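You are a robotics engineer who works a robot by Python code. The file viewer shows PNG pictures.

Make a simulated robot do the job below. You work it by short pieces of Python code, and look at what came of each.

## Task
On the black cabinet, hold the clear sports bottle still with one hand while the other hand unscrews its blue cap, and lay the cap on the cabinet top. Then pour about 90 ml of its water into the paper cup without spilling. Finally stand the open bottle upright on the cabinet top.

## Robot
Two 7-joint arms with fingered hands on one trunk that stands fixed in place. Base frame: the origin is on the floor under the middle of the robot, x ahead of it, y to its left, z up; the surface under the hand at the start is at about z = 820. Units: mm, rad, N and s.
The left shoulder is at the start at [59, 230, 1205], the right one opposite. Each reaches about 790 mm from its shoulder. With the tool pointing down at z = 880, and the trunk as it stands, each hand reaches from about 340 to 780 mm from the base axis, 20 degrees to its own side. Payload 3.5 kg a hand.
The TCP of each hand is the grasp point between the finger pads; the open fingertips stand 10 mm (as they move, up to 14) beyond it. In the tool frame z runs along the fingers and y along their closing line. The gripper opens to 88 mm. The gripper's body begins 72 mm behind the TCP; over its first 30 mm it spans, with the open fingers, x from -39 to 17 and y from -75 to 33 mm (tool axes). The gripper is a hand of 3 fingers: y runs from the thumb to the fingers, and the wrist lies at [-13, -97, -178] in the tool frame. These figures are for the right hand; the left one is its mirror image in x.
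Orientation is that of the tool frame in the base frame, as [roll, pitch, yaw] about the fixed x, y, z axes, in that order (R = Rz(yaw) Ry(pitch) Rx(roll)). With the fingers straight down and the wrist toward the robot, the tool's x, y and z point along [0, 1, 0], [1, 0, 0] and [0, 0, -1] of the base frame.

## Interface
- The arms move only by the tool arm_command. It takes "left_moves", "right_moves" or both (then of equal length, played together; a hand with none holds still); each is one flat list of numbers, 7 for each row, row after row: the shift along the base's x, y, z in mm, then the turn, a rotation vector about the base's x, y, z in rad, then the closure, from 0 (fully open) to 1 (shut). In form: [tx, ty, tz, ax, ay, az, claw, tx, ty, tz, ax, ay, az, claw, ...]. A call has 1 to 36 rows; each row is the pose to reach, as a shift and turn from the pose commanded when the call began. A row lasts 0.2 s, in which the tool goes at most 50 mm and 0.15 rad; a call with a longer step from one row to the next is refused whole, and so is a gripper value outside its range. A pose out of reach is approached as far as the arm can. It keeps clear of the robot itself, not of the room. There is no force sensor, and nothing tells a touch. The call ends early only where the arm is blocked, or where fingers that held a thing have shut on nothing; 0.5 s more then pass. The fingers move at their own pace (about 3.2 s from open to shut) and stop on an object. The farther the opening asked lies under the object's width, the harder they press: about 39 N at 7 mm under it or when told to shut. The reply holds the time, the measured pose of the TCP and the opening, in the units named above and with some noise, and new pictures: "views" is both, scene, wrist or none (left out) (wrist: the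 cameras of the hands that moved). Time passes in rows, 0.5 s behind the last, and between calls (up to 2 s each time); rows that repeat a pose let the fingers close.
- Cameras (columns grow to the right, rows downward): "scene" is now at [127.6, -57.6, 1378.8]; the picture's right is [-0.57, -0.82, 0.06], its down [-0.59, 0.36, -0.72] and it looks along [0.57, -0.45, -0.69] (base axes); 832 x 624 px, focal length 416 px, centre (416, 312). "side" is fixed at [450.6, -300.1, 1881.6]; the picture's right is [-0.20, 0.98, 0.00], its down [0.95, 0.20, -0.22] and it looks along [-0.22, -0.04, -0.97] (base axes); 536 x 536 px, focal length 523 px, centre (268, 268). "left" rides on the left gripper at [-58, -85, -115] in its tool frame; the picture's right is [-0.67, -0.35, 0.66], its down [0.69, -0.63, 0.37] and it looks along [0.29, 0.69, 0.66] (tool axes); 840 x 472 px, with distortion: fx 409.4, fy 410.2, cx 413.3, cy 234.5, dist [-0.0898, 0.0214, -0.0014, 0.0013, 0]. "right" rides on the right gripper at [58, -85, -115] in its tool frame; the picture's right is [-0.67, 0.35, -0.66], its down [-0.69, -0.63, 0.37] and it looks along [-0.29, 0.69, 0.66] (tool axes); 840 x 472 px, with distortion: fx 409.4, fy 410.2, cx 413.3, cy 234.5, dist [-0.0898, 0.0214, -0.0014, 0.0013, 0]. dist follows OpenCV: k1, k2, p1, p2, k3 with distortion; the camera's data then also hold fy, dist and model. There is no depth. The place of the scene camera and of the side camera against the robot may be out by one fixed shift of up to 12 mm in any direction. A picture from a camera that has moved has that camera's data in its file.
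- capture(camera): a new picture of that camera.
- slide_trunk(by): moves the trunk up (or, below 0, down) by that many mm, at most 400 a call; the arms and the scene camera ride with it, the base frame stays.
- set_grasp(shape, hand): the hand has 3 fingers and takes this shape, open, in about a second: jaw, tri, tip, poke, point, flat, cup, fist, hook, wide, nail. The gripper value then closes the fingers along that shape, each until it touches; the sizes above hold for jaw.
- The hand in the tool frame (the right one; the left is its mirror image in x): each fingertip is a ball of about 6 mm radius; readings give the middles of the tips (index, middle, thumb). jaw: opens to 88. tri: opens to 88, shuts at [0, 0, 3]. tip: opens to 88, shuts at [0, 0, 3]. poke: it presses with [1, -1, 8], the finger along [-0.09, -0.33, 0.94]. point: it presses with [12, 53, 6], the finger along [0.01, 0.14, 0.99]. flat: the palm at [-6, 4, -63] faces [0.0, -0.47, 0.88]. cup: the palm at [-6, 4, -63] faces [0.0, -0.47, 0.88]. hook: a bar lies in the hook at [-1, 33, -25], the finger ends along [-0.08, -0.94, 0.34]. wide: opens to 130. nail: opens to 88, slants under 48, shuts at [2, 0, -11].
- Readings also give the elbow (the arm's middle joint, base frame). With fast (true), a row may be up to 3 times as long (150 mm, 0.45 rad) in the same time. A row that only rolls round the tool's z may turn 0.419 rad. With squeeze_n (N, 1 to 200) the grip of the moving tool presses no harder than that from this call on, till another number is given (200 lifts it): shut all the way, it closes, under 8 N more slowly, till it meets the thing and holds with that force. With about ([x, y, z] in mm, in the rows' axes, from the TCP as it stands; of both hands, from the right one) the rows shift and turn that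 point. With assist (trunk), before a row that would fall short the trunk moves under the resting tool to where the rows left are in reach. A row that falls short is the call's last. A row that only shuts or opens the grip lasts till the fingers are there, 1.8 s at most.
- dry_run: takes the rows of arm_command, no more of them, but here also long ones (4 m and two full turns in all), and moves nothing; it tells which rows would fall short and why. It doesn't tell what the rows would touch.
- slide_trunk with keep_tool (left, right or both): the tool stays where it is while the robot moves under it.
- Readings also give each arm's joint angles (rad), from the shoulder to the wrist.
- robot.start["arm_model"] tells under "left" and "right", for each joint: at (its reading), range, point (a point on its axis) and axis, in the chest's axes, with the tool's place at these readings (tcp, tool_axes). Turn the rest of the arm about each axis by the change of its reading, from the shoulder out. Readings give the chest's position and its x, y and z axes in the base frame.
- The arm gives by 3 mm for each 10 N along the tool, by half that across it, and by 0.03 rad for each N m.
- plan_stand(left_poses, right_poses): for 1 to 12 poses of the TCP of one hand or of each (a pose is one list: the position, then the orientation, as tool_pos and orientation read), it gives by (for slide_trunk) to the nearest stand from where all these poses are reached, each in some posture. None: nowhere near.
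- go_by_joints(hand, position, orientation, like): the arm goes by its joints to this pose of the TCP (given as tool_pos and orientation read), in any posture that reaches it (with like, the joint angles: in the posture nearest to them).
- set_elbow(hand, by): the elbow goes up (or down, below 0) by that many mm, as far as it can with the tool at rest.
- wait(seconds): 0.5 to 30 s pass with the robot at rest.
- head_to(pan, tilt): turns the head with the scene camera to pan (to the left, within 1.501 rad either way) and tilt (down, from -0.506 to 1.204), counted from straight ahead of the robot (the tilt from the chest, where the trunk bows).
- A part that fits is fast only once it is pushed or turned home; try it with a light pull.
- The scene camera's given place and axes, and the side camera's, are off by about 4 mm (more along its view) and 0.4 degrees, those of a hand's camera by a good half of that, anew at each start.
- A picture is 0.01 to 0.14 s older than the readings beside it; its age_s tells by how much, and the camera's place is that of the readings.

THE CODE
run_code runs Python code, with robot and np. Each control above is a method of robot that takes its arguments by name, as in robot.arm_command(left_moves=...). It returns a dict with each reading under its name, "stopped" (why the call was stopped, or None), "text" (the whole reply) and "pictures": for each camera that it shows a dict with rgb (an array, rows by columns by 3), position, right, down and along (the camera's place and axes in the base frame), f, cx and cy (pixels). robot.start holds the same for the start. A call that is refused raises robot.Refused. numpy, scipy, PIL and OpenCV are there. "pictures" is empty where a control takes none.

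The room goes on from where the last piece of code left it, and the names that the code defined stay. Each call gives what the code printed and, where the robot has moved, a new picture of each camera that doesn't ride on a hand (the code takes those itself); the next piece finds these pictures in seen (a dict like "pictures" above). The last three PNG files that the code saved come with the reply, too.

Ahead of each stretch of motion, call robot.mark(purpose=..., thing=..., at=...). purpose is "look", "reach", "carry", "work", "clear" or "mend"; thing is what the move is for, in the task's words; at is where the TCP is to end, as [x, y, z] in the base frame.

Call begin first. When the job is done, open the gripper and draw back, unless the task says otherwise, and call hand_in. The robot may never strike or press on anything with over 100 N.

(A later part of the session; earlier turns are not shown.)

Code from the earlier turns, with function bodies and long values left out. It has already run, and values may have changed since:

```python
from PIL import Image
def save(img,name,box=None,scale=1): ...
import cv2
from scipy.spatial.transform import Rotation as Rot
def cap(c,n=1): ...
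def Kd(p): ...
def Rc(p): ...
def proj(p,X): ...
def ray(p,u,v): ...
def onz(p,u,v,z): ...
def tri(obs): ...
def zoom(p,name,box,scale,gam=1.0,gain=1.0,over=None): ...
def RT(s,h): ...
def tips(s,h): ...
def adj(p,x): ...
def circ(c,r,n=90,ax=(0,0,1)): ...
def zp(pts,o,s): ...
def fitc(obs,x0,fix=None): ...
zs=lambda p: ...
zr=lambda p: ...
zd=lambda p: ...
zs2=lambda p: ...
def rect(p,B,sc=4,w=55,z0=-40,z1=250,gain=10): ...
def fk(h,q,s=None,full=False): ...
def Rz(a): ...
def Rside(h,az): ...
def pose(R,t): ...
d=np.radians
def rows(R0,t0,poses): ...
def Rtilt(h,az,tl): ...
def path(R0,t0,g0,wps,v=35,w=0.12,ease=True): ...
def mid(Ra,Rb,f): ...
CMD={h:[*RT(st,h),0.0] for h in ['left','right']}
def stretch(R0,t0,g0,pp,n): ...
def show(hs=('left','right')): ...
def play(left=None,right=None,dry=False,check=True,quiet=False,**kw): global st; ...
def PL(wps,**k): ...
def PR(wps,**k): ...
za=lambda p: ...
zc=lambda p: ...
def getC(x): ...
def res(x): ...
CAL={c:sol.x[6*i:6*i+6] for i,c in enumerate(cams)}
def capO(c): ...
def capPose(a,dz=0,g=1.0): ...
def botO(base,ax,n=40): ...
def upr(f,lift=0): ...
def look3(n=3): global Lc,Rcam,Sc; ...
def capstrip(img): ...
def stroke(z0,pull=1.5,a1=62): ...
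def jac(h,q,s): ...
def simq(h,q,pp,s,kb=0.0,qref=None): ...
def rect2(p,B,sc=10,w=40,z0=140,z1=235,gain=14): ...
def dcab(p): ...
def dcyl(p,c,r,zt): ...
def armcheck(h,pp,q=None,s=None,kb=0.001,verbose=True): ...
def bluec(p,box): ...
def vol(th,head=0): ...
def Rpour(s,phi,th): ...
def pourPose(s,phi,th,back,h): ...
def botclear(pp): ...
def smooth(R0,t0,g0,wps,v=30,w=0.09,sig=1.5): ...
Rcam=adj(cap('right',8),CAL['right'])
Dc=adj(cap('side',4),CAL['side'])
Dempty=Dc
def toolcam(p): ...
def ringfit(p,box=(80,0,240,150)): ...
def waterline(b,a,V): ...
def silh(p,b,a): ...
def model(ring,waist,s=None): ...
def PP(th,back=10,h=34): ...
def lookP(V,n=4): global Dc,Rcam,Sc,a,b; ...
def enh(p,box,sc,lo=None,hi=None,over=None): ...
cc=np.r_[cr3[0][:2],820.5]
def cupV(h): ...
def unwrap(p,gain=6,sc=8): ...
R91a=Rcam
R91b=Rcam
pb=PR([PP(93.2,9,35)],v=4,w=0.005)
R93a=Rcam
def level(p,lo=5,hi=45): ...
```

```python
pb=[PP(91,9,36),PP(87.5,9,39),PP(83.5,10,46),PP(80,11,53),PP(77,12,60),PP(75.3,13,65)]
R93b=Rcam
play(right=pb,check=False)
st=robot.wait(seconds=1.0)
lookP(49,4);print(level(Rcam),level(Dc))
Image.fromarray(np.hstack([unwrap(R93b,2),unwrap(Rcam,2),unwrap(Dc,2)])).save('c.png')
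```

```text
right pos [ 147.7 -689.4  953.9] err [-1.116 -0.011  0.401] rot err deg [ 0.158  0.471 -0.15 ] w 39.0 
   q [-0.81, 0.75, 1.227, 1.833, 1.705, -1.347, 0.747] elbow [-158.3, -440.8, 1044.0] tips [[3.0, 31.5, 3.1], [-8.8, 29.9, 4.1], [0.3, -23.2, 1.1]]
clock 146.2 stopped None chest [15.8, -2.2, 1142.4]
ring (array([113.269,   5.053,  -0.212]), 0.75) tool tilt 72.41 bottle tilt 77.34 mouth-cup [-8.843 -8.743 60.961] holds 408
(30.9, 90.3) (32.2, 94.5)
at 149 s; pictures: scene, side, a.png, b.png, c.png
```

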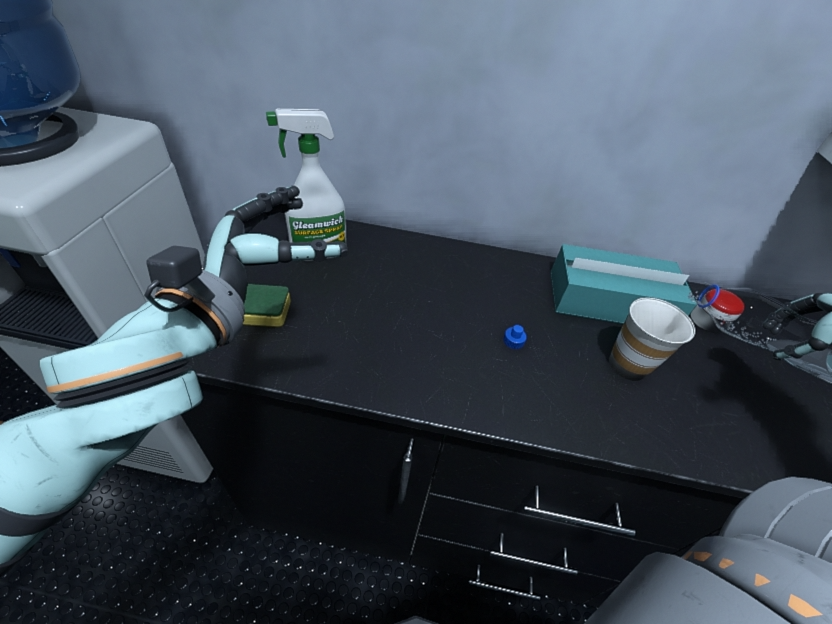

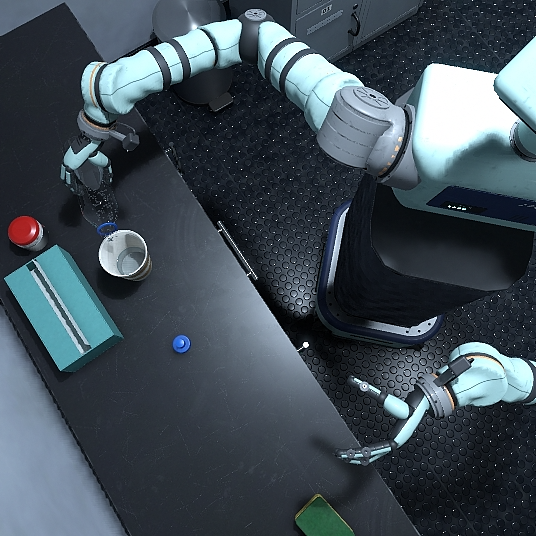

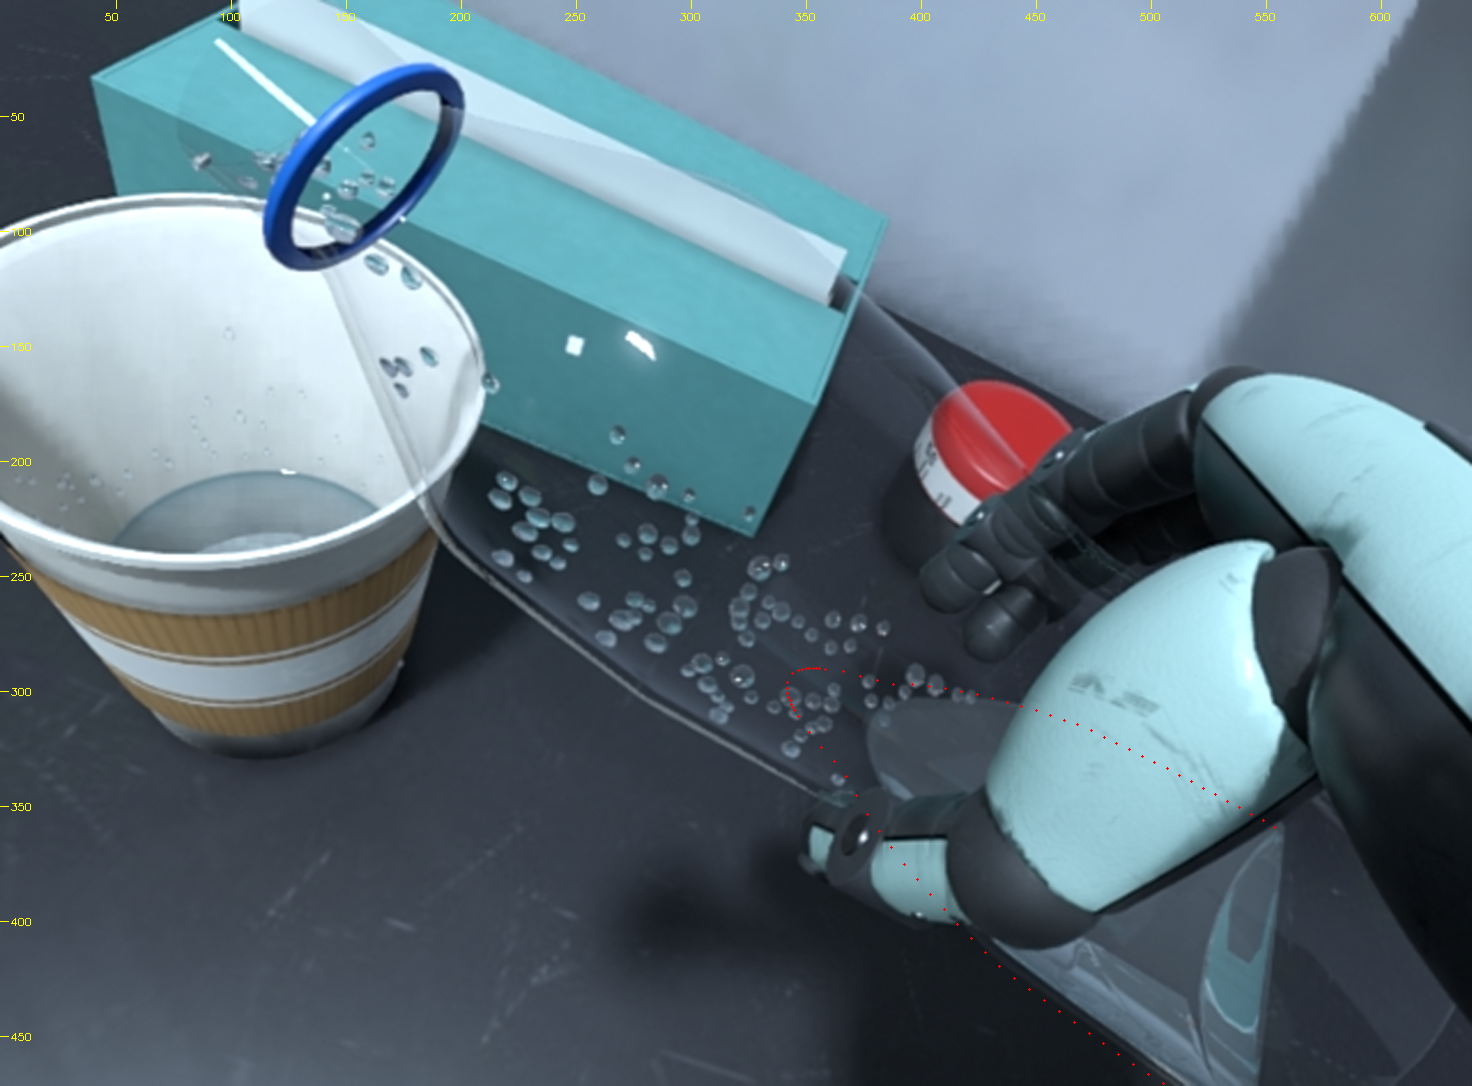

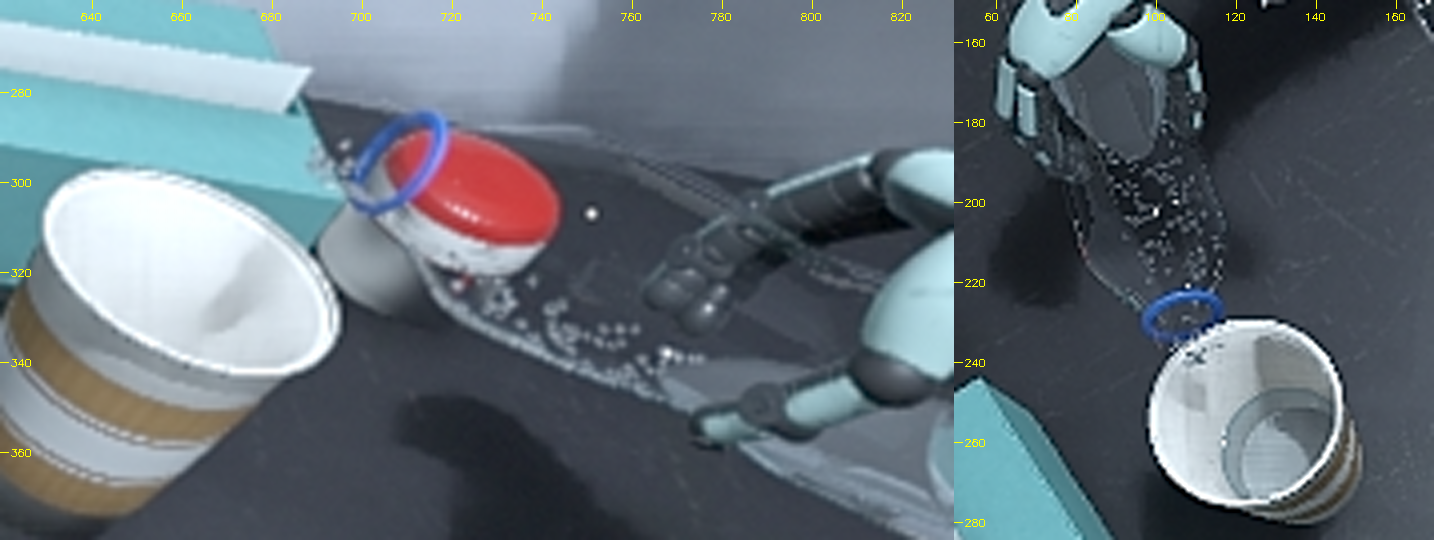

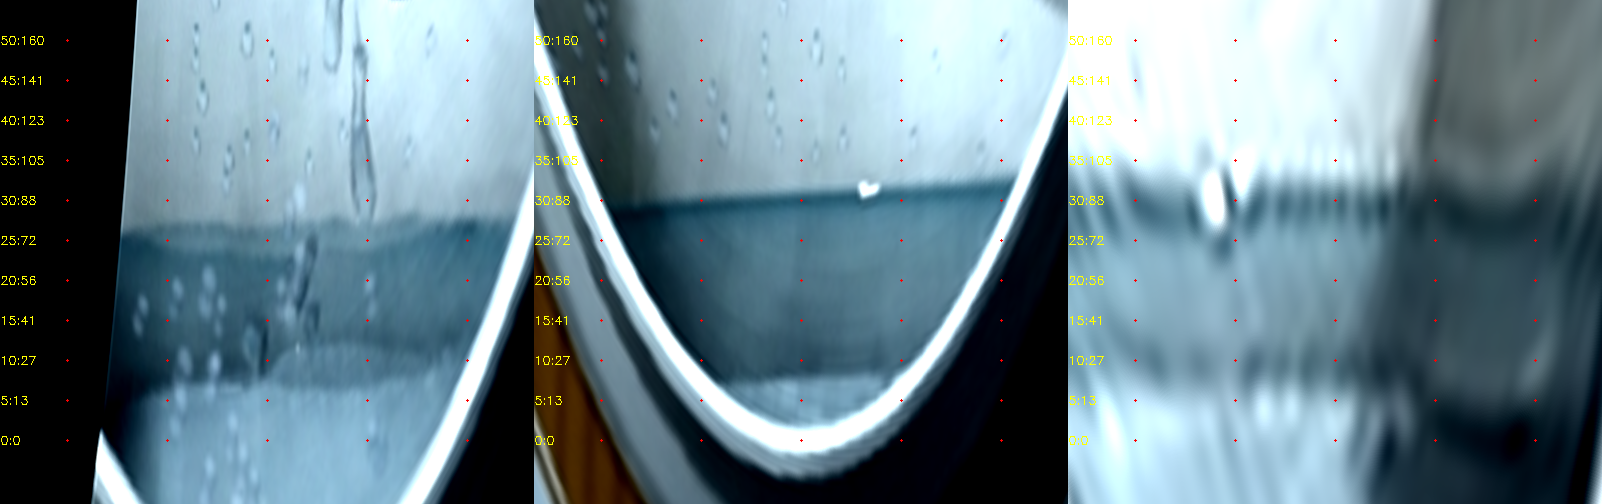

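```python
def standPose(ring,waist,az,base):
    at=np.array(ring,float)-waist;at/=np.linalg.norm(at);bt=np.array(ring)-200.4*at
    R=Rside('right',d(az));aw=R@at;rv=np.cross(aw,[0,0,1.]);R=Rot.from_rotvec(rv/np.linalg.norm(rv)*np.arccos(aw[2])).as_matrix()@R
    return (R,np.array(base)-R@bt,1.0)
BF=np.array([122,-678,820.5]);ring=[113.3,4.6,-1.2];waist=np.array([0,4.2,-10.3])
Pf=standPose(ring,waist,0,BF+[0,0,14]);R0,t0,_=CMD['right']
pb=smooth(R0,t0,1,[(mid(R0,Pf[0],.5),(t0+Pf[1])/2+[0,0,14],1),Pf],v=15,w=0.08)
o,_,_=armcheck('right',pb+[standPose(ring,waist,0,BF)]);print(botclear(pb).round(),[round((t+R@np.array([-87,4,-17.]))[2]-32*np.sqrt(1-min(1,(R@[.997,0,.08])[2]**2))-820.5) for R,t,g in pb])
print(np.array([x[0] for x in o])[::4])
print(play(right=pb,dry=True))
```

```text
right rows 25 axis clearance cabinet 64 cup 197 bottle 401 err 0.0 end elbow [ -70. -291.  866.] q [-0.28  0.08  1.43  1.68  2.19 -0.92  0.43]
[21. 21. 23. 26. 30. 35. 40. 45. 49. 53. 56. 59. 62. 64. 66. 68. 70. 71. 71. 69. 66. 64. 63. 63.] [91, 90, 88, 85, 80, 75, 70, 65, 60, 56, 52, 49, 45, 41, 37, 33, 29, 25, 21, 18, 15, 15, 14, 13]
[[-0.801  0.749  1.224  1.826  1.704 -1.339  0.738]
 [-0.764  0.671  1.245  1.821  1.742 -1.276  0.72 ]
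 [-0.677  0.519  1.285  1.81   1.824 -1.162  0.683]
 [-0.575  0.371  1.322  1.798  1.915 -1.054  0.64 ]
 [-0.448  0.224  1.362  1.773  2.022 -0.96   0.57 ]
 [-0.318  0.108  1.411  1.733  2.139 -0.903  0.49 ]
 [-0.275  0.084  1.428  1.685  2.186 -0.92   0.428]]
every row is in reach
right fingertips at the last pose, as now bent (base frame): [[134.0, -705.0, 925.0], [136.0, -704.0, 913.0], [133.0, -651.0, 921.0]]
at 151 s; pictures: scene, side
```

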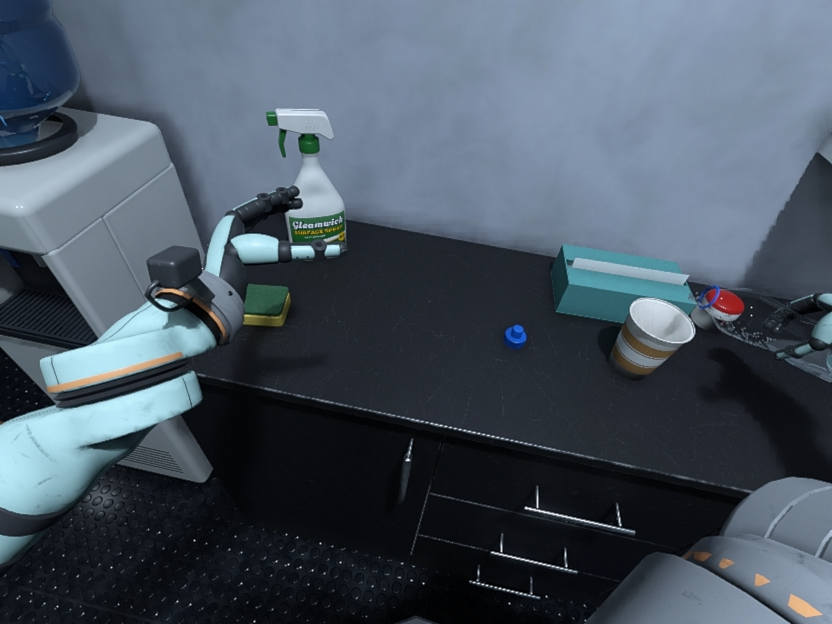

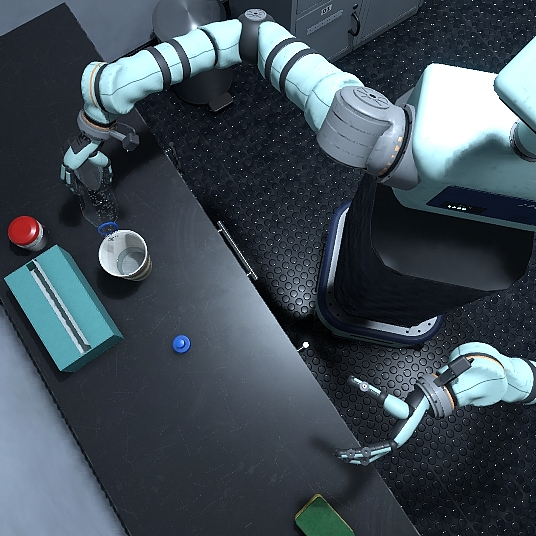

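```python
robot.mark(purpose='carry',thing='open bottle',at=list(standPose(ring,waist,0,BF)[1]))
play(right=pb)
Rcam=adj(cap('right',4),CAL['right']);Sc=adj(cap('scene',3),CAL['scene']);Dc=adj(cap('side',3),CAL['side'])
rf=ringfit(Rcam);print(rf);b,a=model(rf[0]+[0,-.4,-.8],waist);print(b,a)
def OO(p): return np.vstack([silh(p,b,a),circ(b+200.4*a,17.3,50,a),circ(b+2*a,31.7,50,a),circ(b+17*a,31.7,50)])
zoom(Rcam,'a.png',(60,0,660,472),2.4,0.7,1.3,OO(Rcam))
Image.fromarray(np.hstack([zoom(Sc,None,(690,290,832,450),5,0.7,1.2,OO(Sc)),zoom(Dc,None,(60,130,160,230),8,0.7,1.2,OO(Dc))])).save('b.png')
```

```text
right pos [ 131.3 -675.4  921. ] err [-0.968 -1.601 -1.044] rot err deg [0.459 0.143 0.224] w 38.9 
   q [-0.283, 0.089, 1.445, 1.724, 2.147, -0.927, 0.503] elbow [-73.1, -292.7, 867.2] tips [[3.0, 31.5, 3.1], [-8.8, 29.9, 4.1], [-1.2, -22.9, 2.3]]
clock 156.1 stopped None chest [15.0, -1.9, 1144.0]
(array([112.429,   2.723,   0.132]), 0.87)
[ 120.368 -680.7    832.647] [0.008 0.012 1.   ]
at 158 s; pictures: scene, side, a.png, b.png
```

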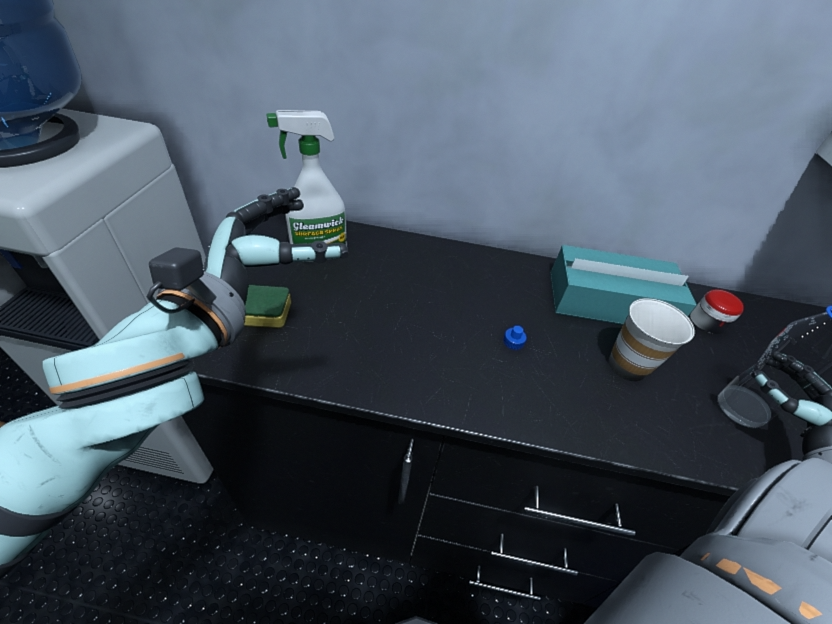

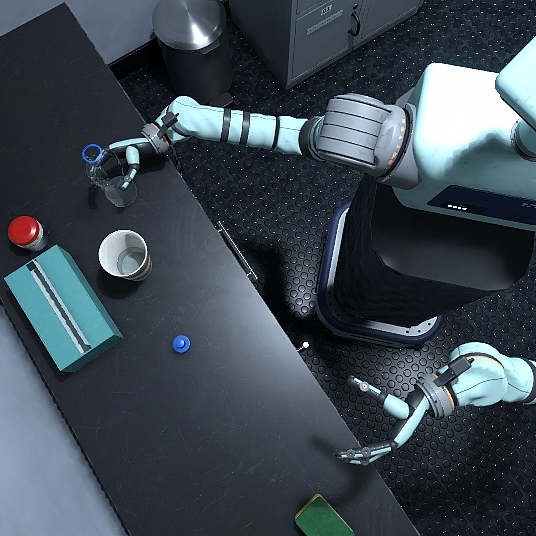

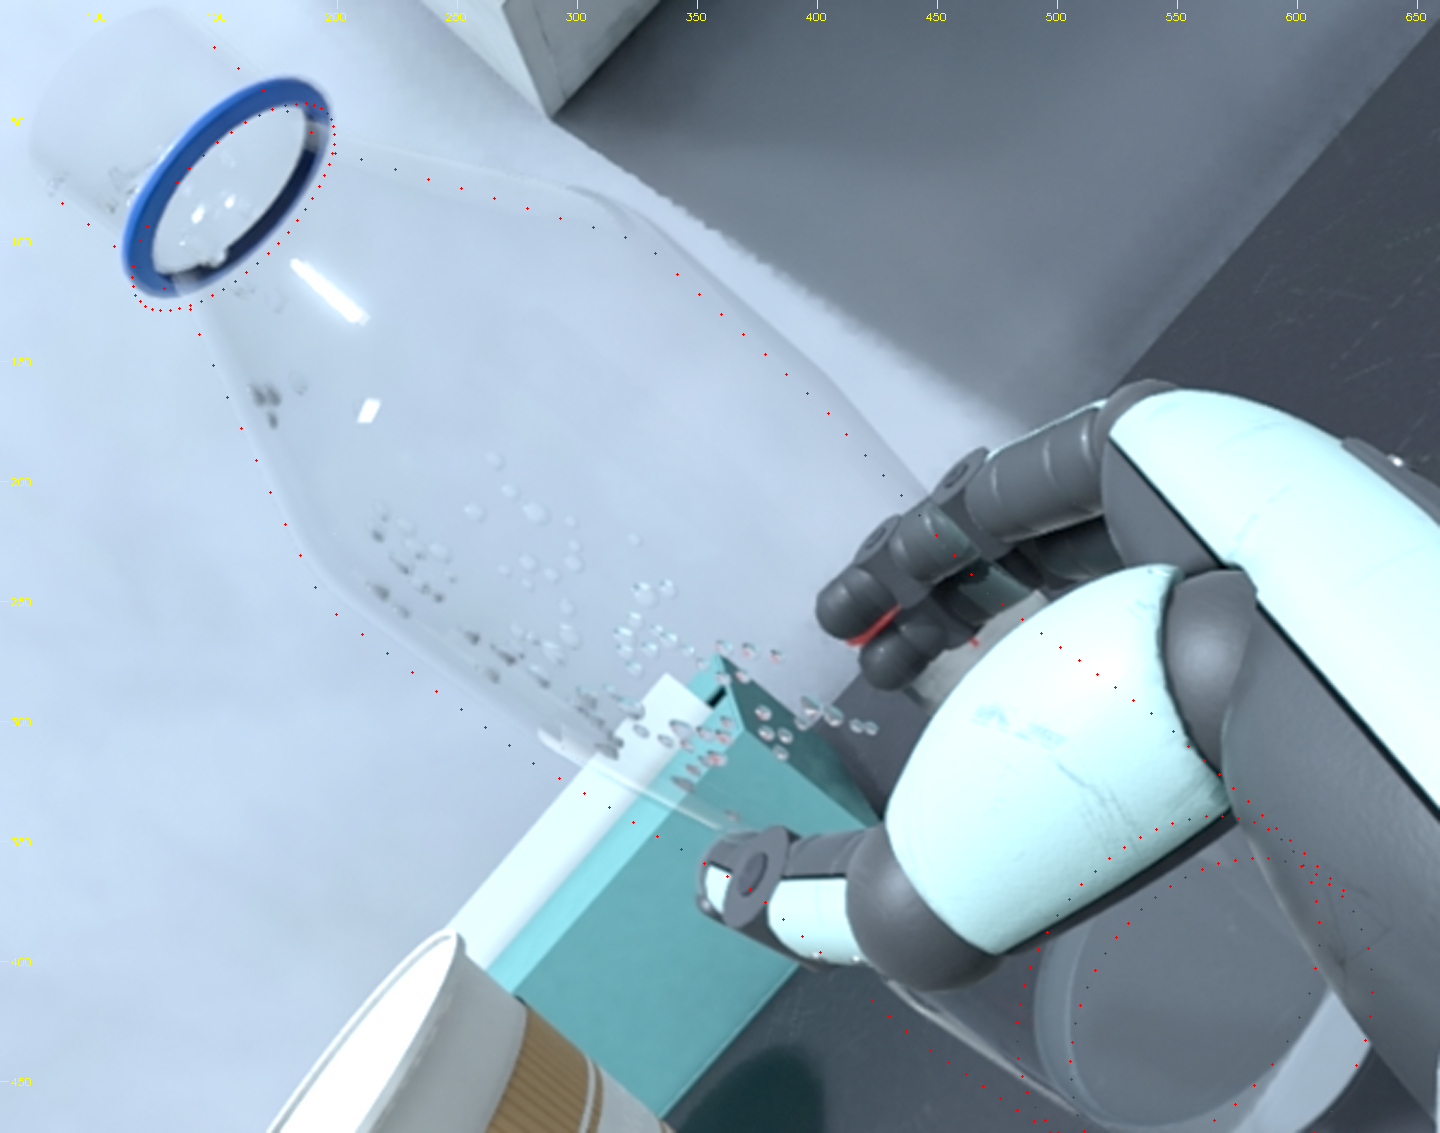

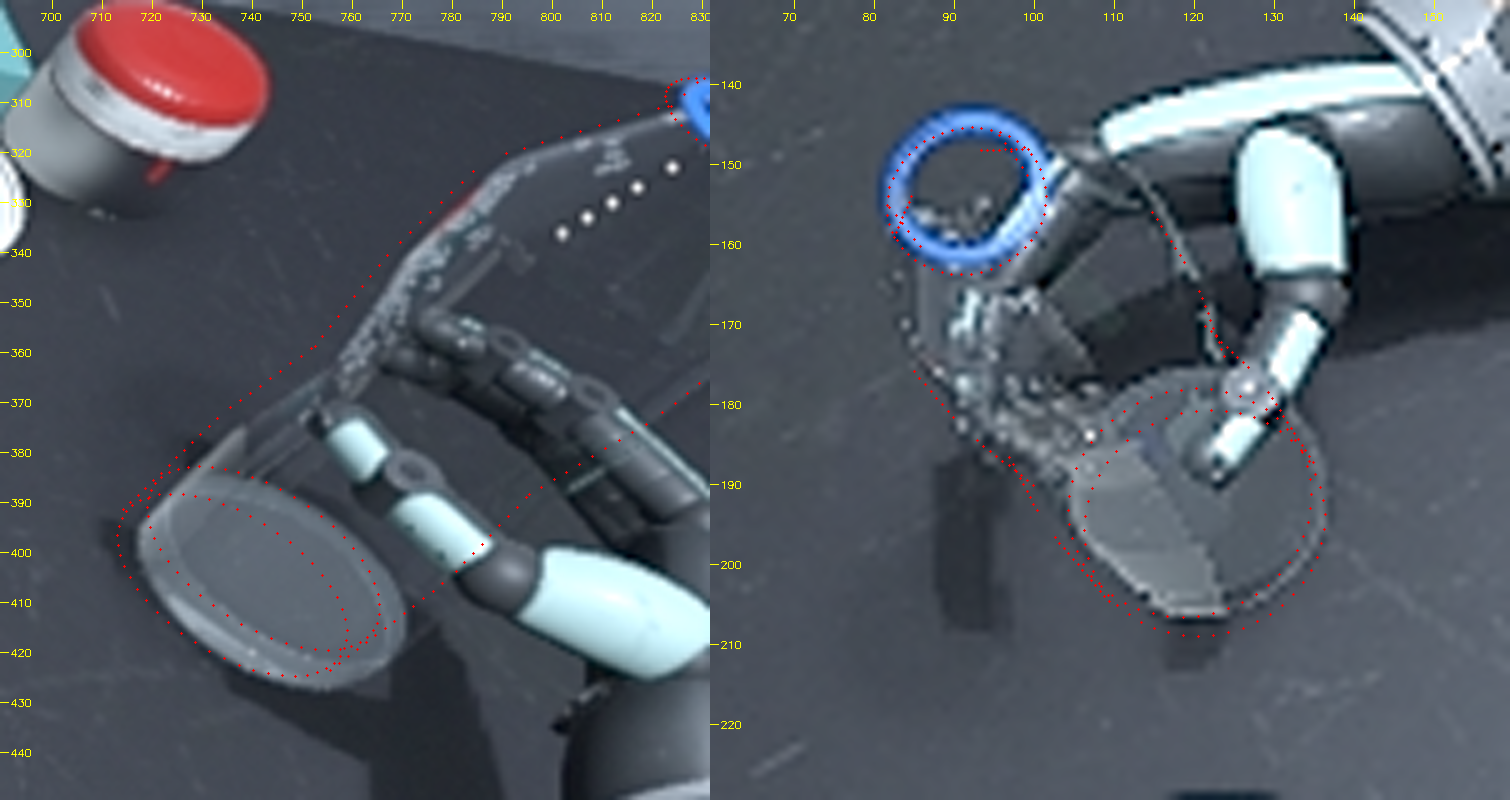

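```python
R0,t0,_=CMD['right'];t1=t0-[0,0,13.5]
play(right=[(R0,t0-[0,0,z],1) for z in (2,6,9.5,12,13.5)],quiet=True)
robot.mark(purpose='clear',thing='open bottle',at=list(t1+[-95,15,45]))
play(right=[(R0,t1,0.0)])
Rcam=adj(cap('right',3),CAL['right']);zoom(Rcam,'a.png',(0,0,840,472),1.5,0.7,1.3)
pc=PR([(R0,t1+[-55,-2,6],0),(R0,t1+[-95,15,45],0)],v=22);o=armcheck('right',pc);print(play(right=pc,dry=True))
```

```text
right pos [ 130.  -673.8  908.5] err [-2.268 -0.001 -0.044] rot err deg [0.461 0.258 0.224] w 81.8 
   q [-0.264, 0.084, 1.452, 1.684, 2.171, -0.951, 0.456] elbow [-67.8, -292.7, 867.3] tips [[4.4, 46.6, 3.5], [-8.7, 50.0, 3.1], [-0.2, -50.6, 1.4]]
clock 163.2 stopped None chest [14.9, -1.8, 1144.0]
right rows 8 axis clearance cabinet 65 cup 207 bottle 402 err 0.0 end elbow [-123. -277.  893.] q [-0.45  0.06  1.55  1.71  2.38 -1.08  0.54]
every row is in reach
right fingertips at the last pose, as now bent (base frame): [[39.0, -706.0, 959.0], [40.0, -709.0, 945.0], [37.0, -609.0, 954.0]]
at 164 s; pictures: scene, side, a.png
```

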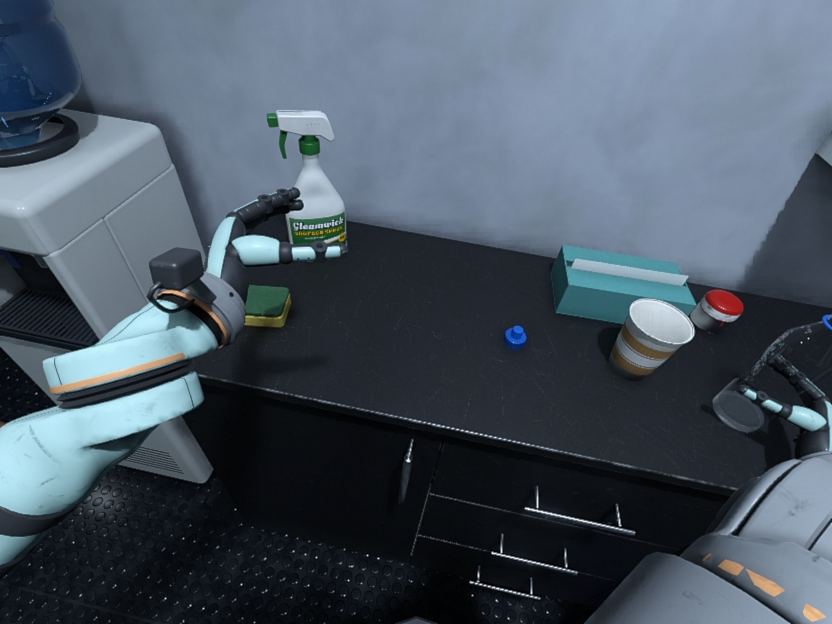

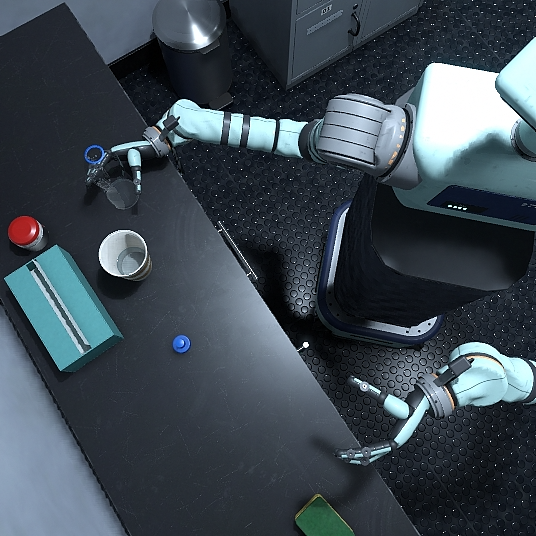

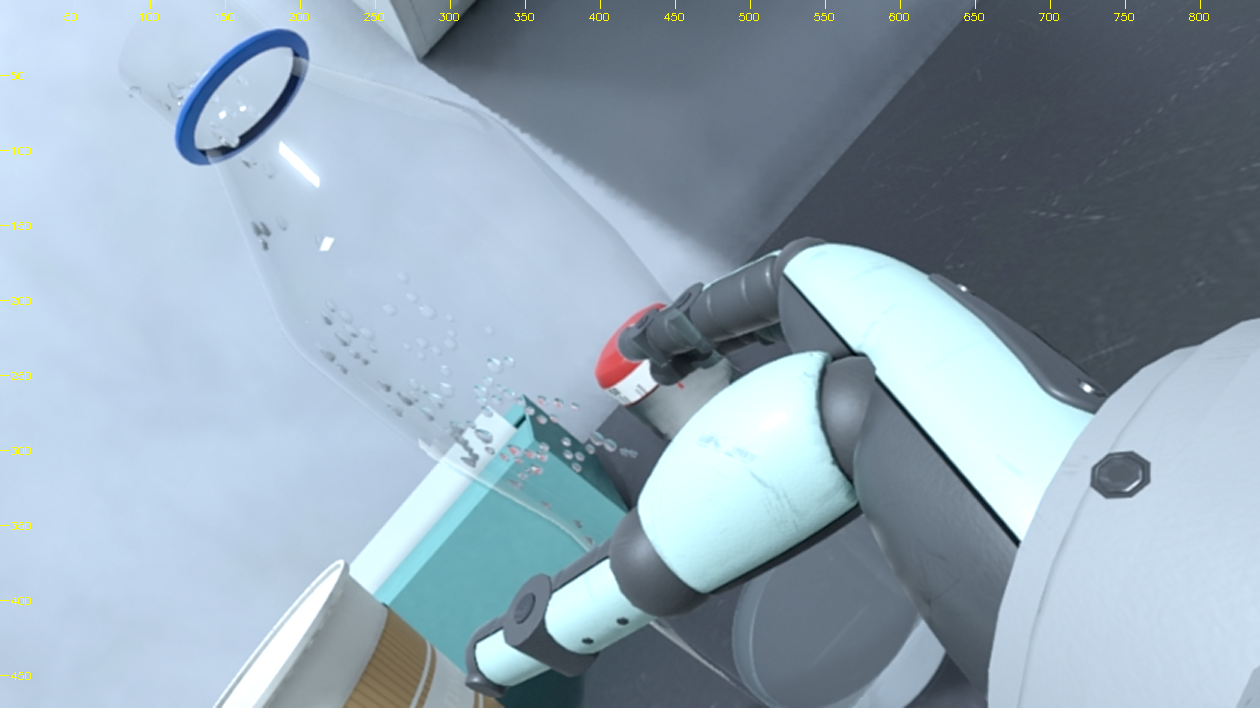

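```python
pc=PR([(R0,t1+[-22,-5,0],0),(R0,t1+[-62,-5,6],0),(R0,t1+[-115,20,40],0)],v=22);armcheck('right',pc)
robot.mark(purpose='clear',thing='open bottle',at=list(pc[-1][1]))
play(right=pc)
Rcam=adj(cap('right',6),CAL['right']);Sc=adj(cap('scene',6),CAL['scene']);Dc=adj(cap('side',6),CAL['side'])
print('cup',level(Dc))
rc,e=tri([(Dc,*bluec(Dc,(78,138,112,172))),(Rcam,*bluec(Rcam,(60,100,420,330)))]);print(rc,e)
Bf=np.r_[rc[:2],820.5];O=np.vstack([circ(Bf+[0,0,2],31.7,50),circ(Bf+[0,0,16],31.7,50)])
zoom(Rcam,'a.png',(0,0,840,472),1.8,0.7,1.3,O)
Image.fromarray(np.hstack([zoom(Dempty,None,(0,130,200,380),3.6,0.6,1.2),zoom(Dc,None,(0,130,200,380),3.6,0.6,1.2)])).save('b.png')
zoom(Sc,'c.png',(580,270,832,460),5.5,0.6,1.3,O)
```

```text
right rows 8 axis clearance cabinet 65 cup 207 bottle 402 err 0.0 end elbow [-128. -272.  896.] q [-0.47  0.04  1.58  1.67  2.44 -1.14  0.52]
right pos [  17.9 -654.   948.3] err [ 0.632 -0.201 -0.244] rot err deg [0.487 0.202 0.11 ] w 81.8 
   q [-0.471, 0.044, 1.581, 1.676, 2.438, -1.147, 0.538] elbow [-127.6, -272.0, 897.1] tips [[4.4, 46.6, 3.5], [-8.7, 50.0, 3.1], [-0.2, -50.6, 1.4]]
clock 166.7 stopped None chest [16.1, -2.1, 1144.0]
cup (32.1, 94.2)
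[ 107.65  -686.605  992.509] [7.0, 7.0]
at 170 s; pictures: scene, side, a.png, b.png, c.png
```

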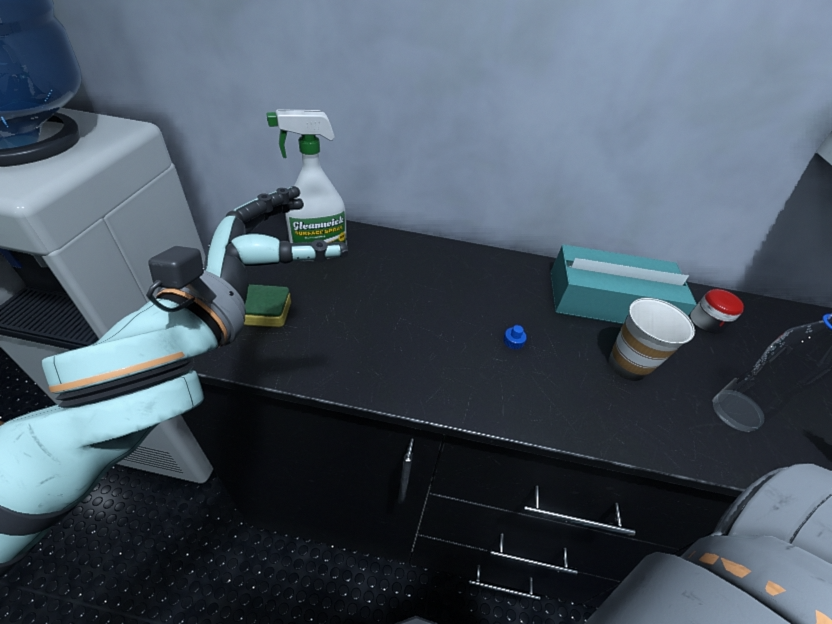

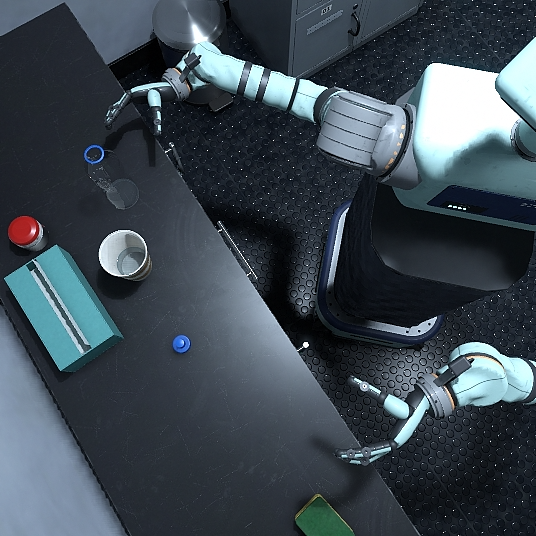

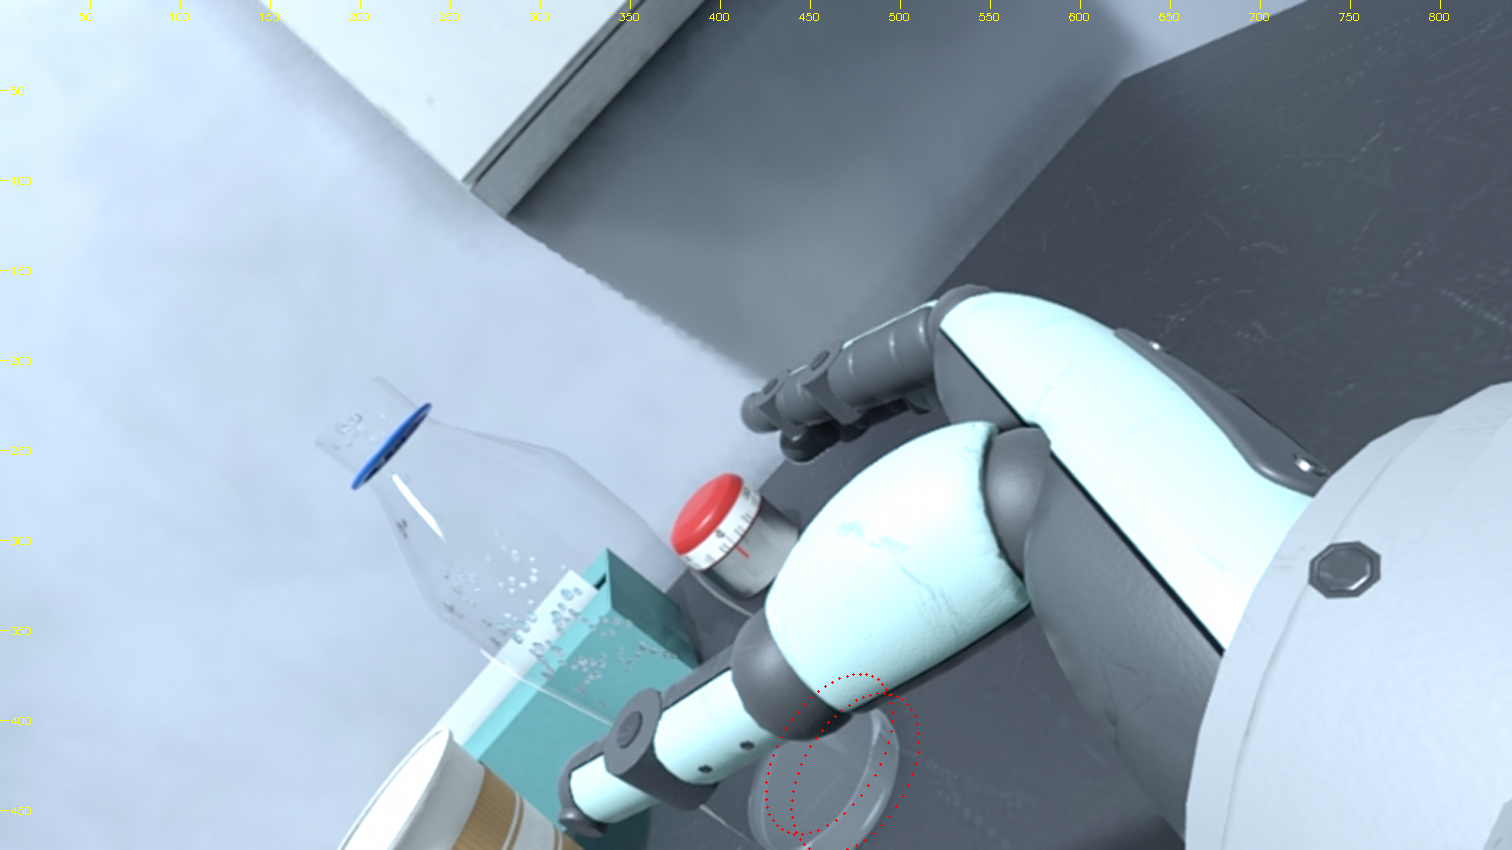

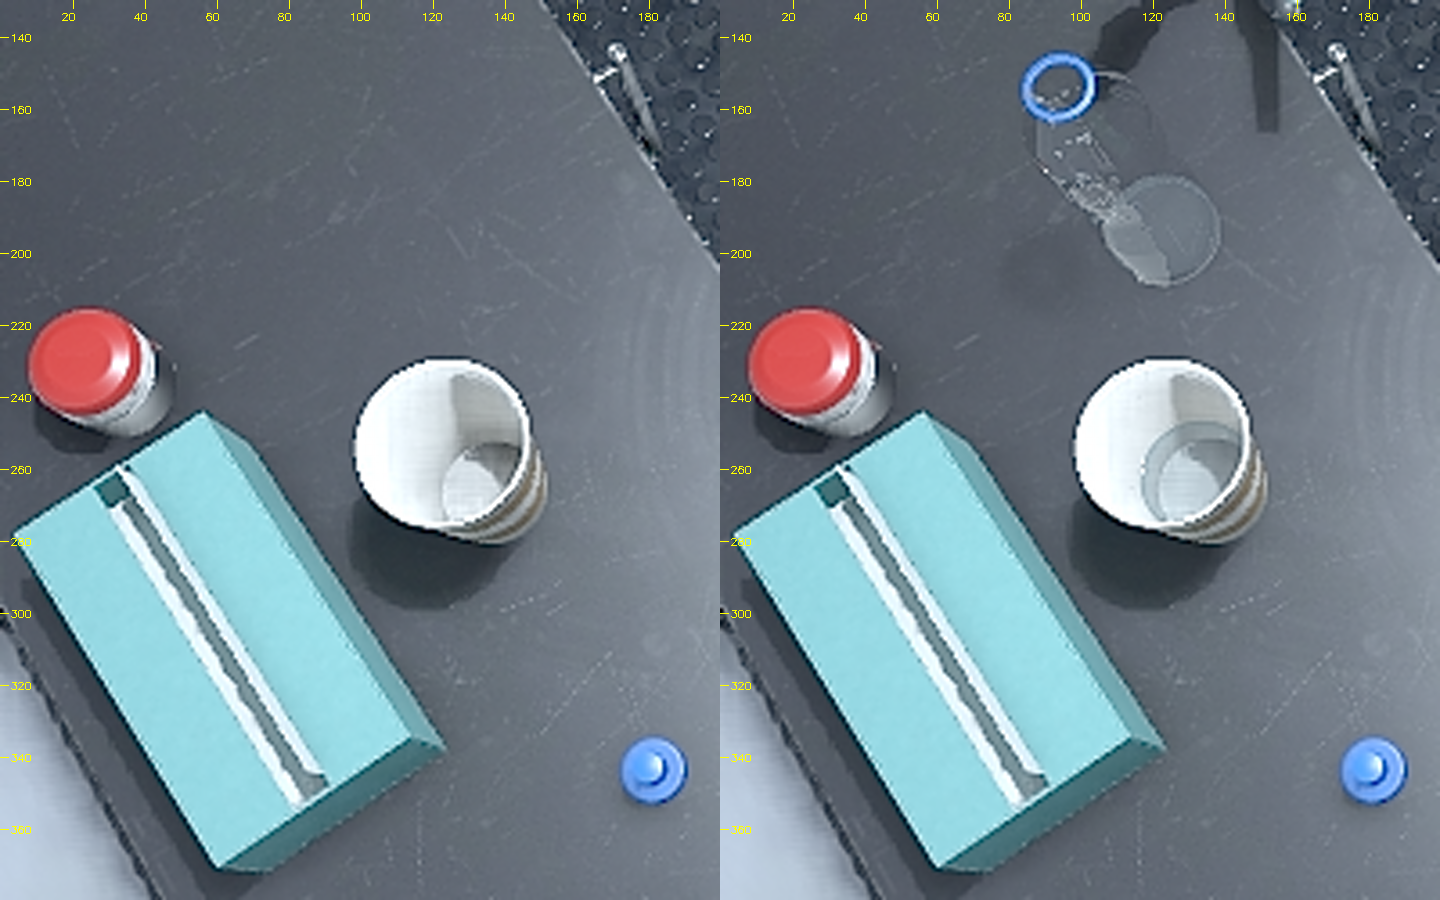

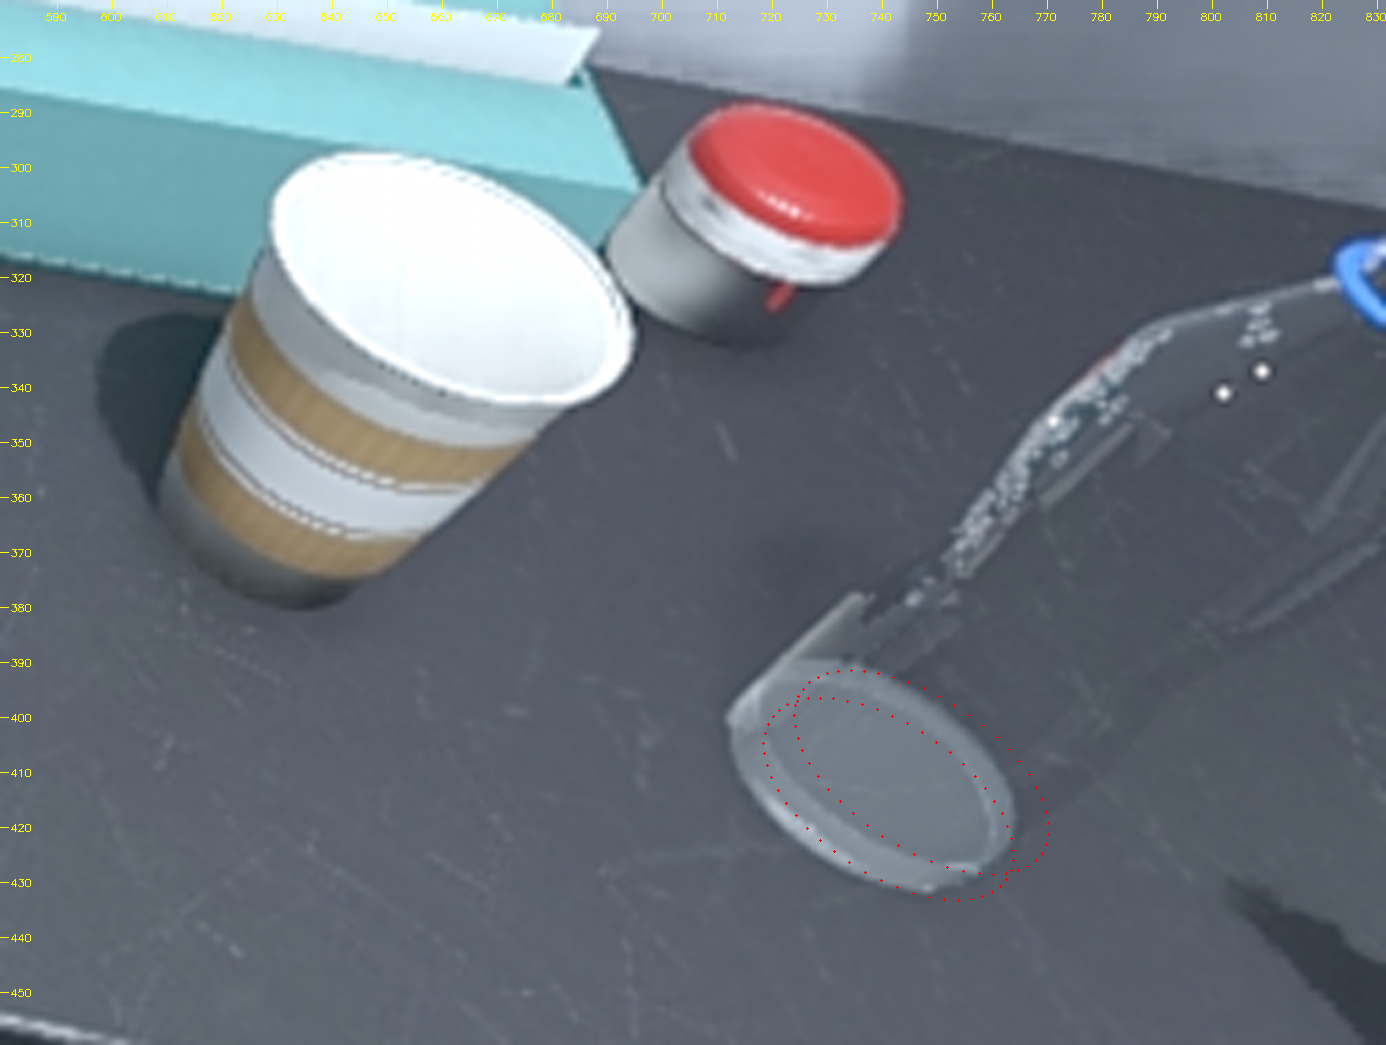

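Request:
hand_in()

```text
Handed in.
```

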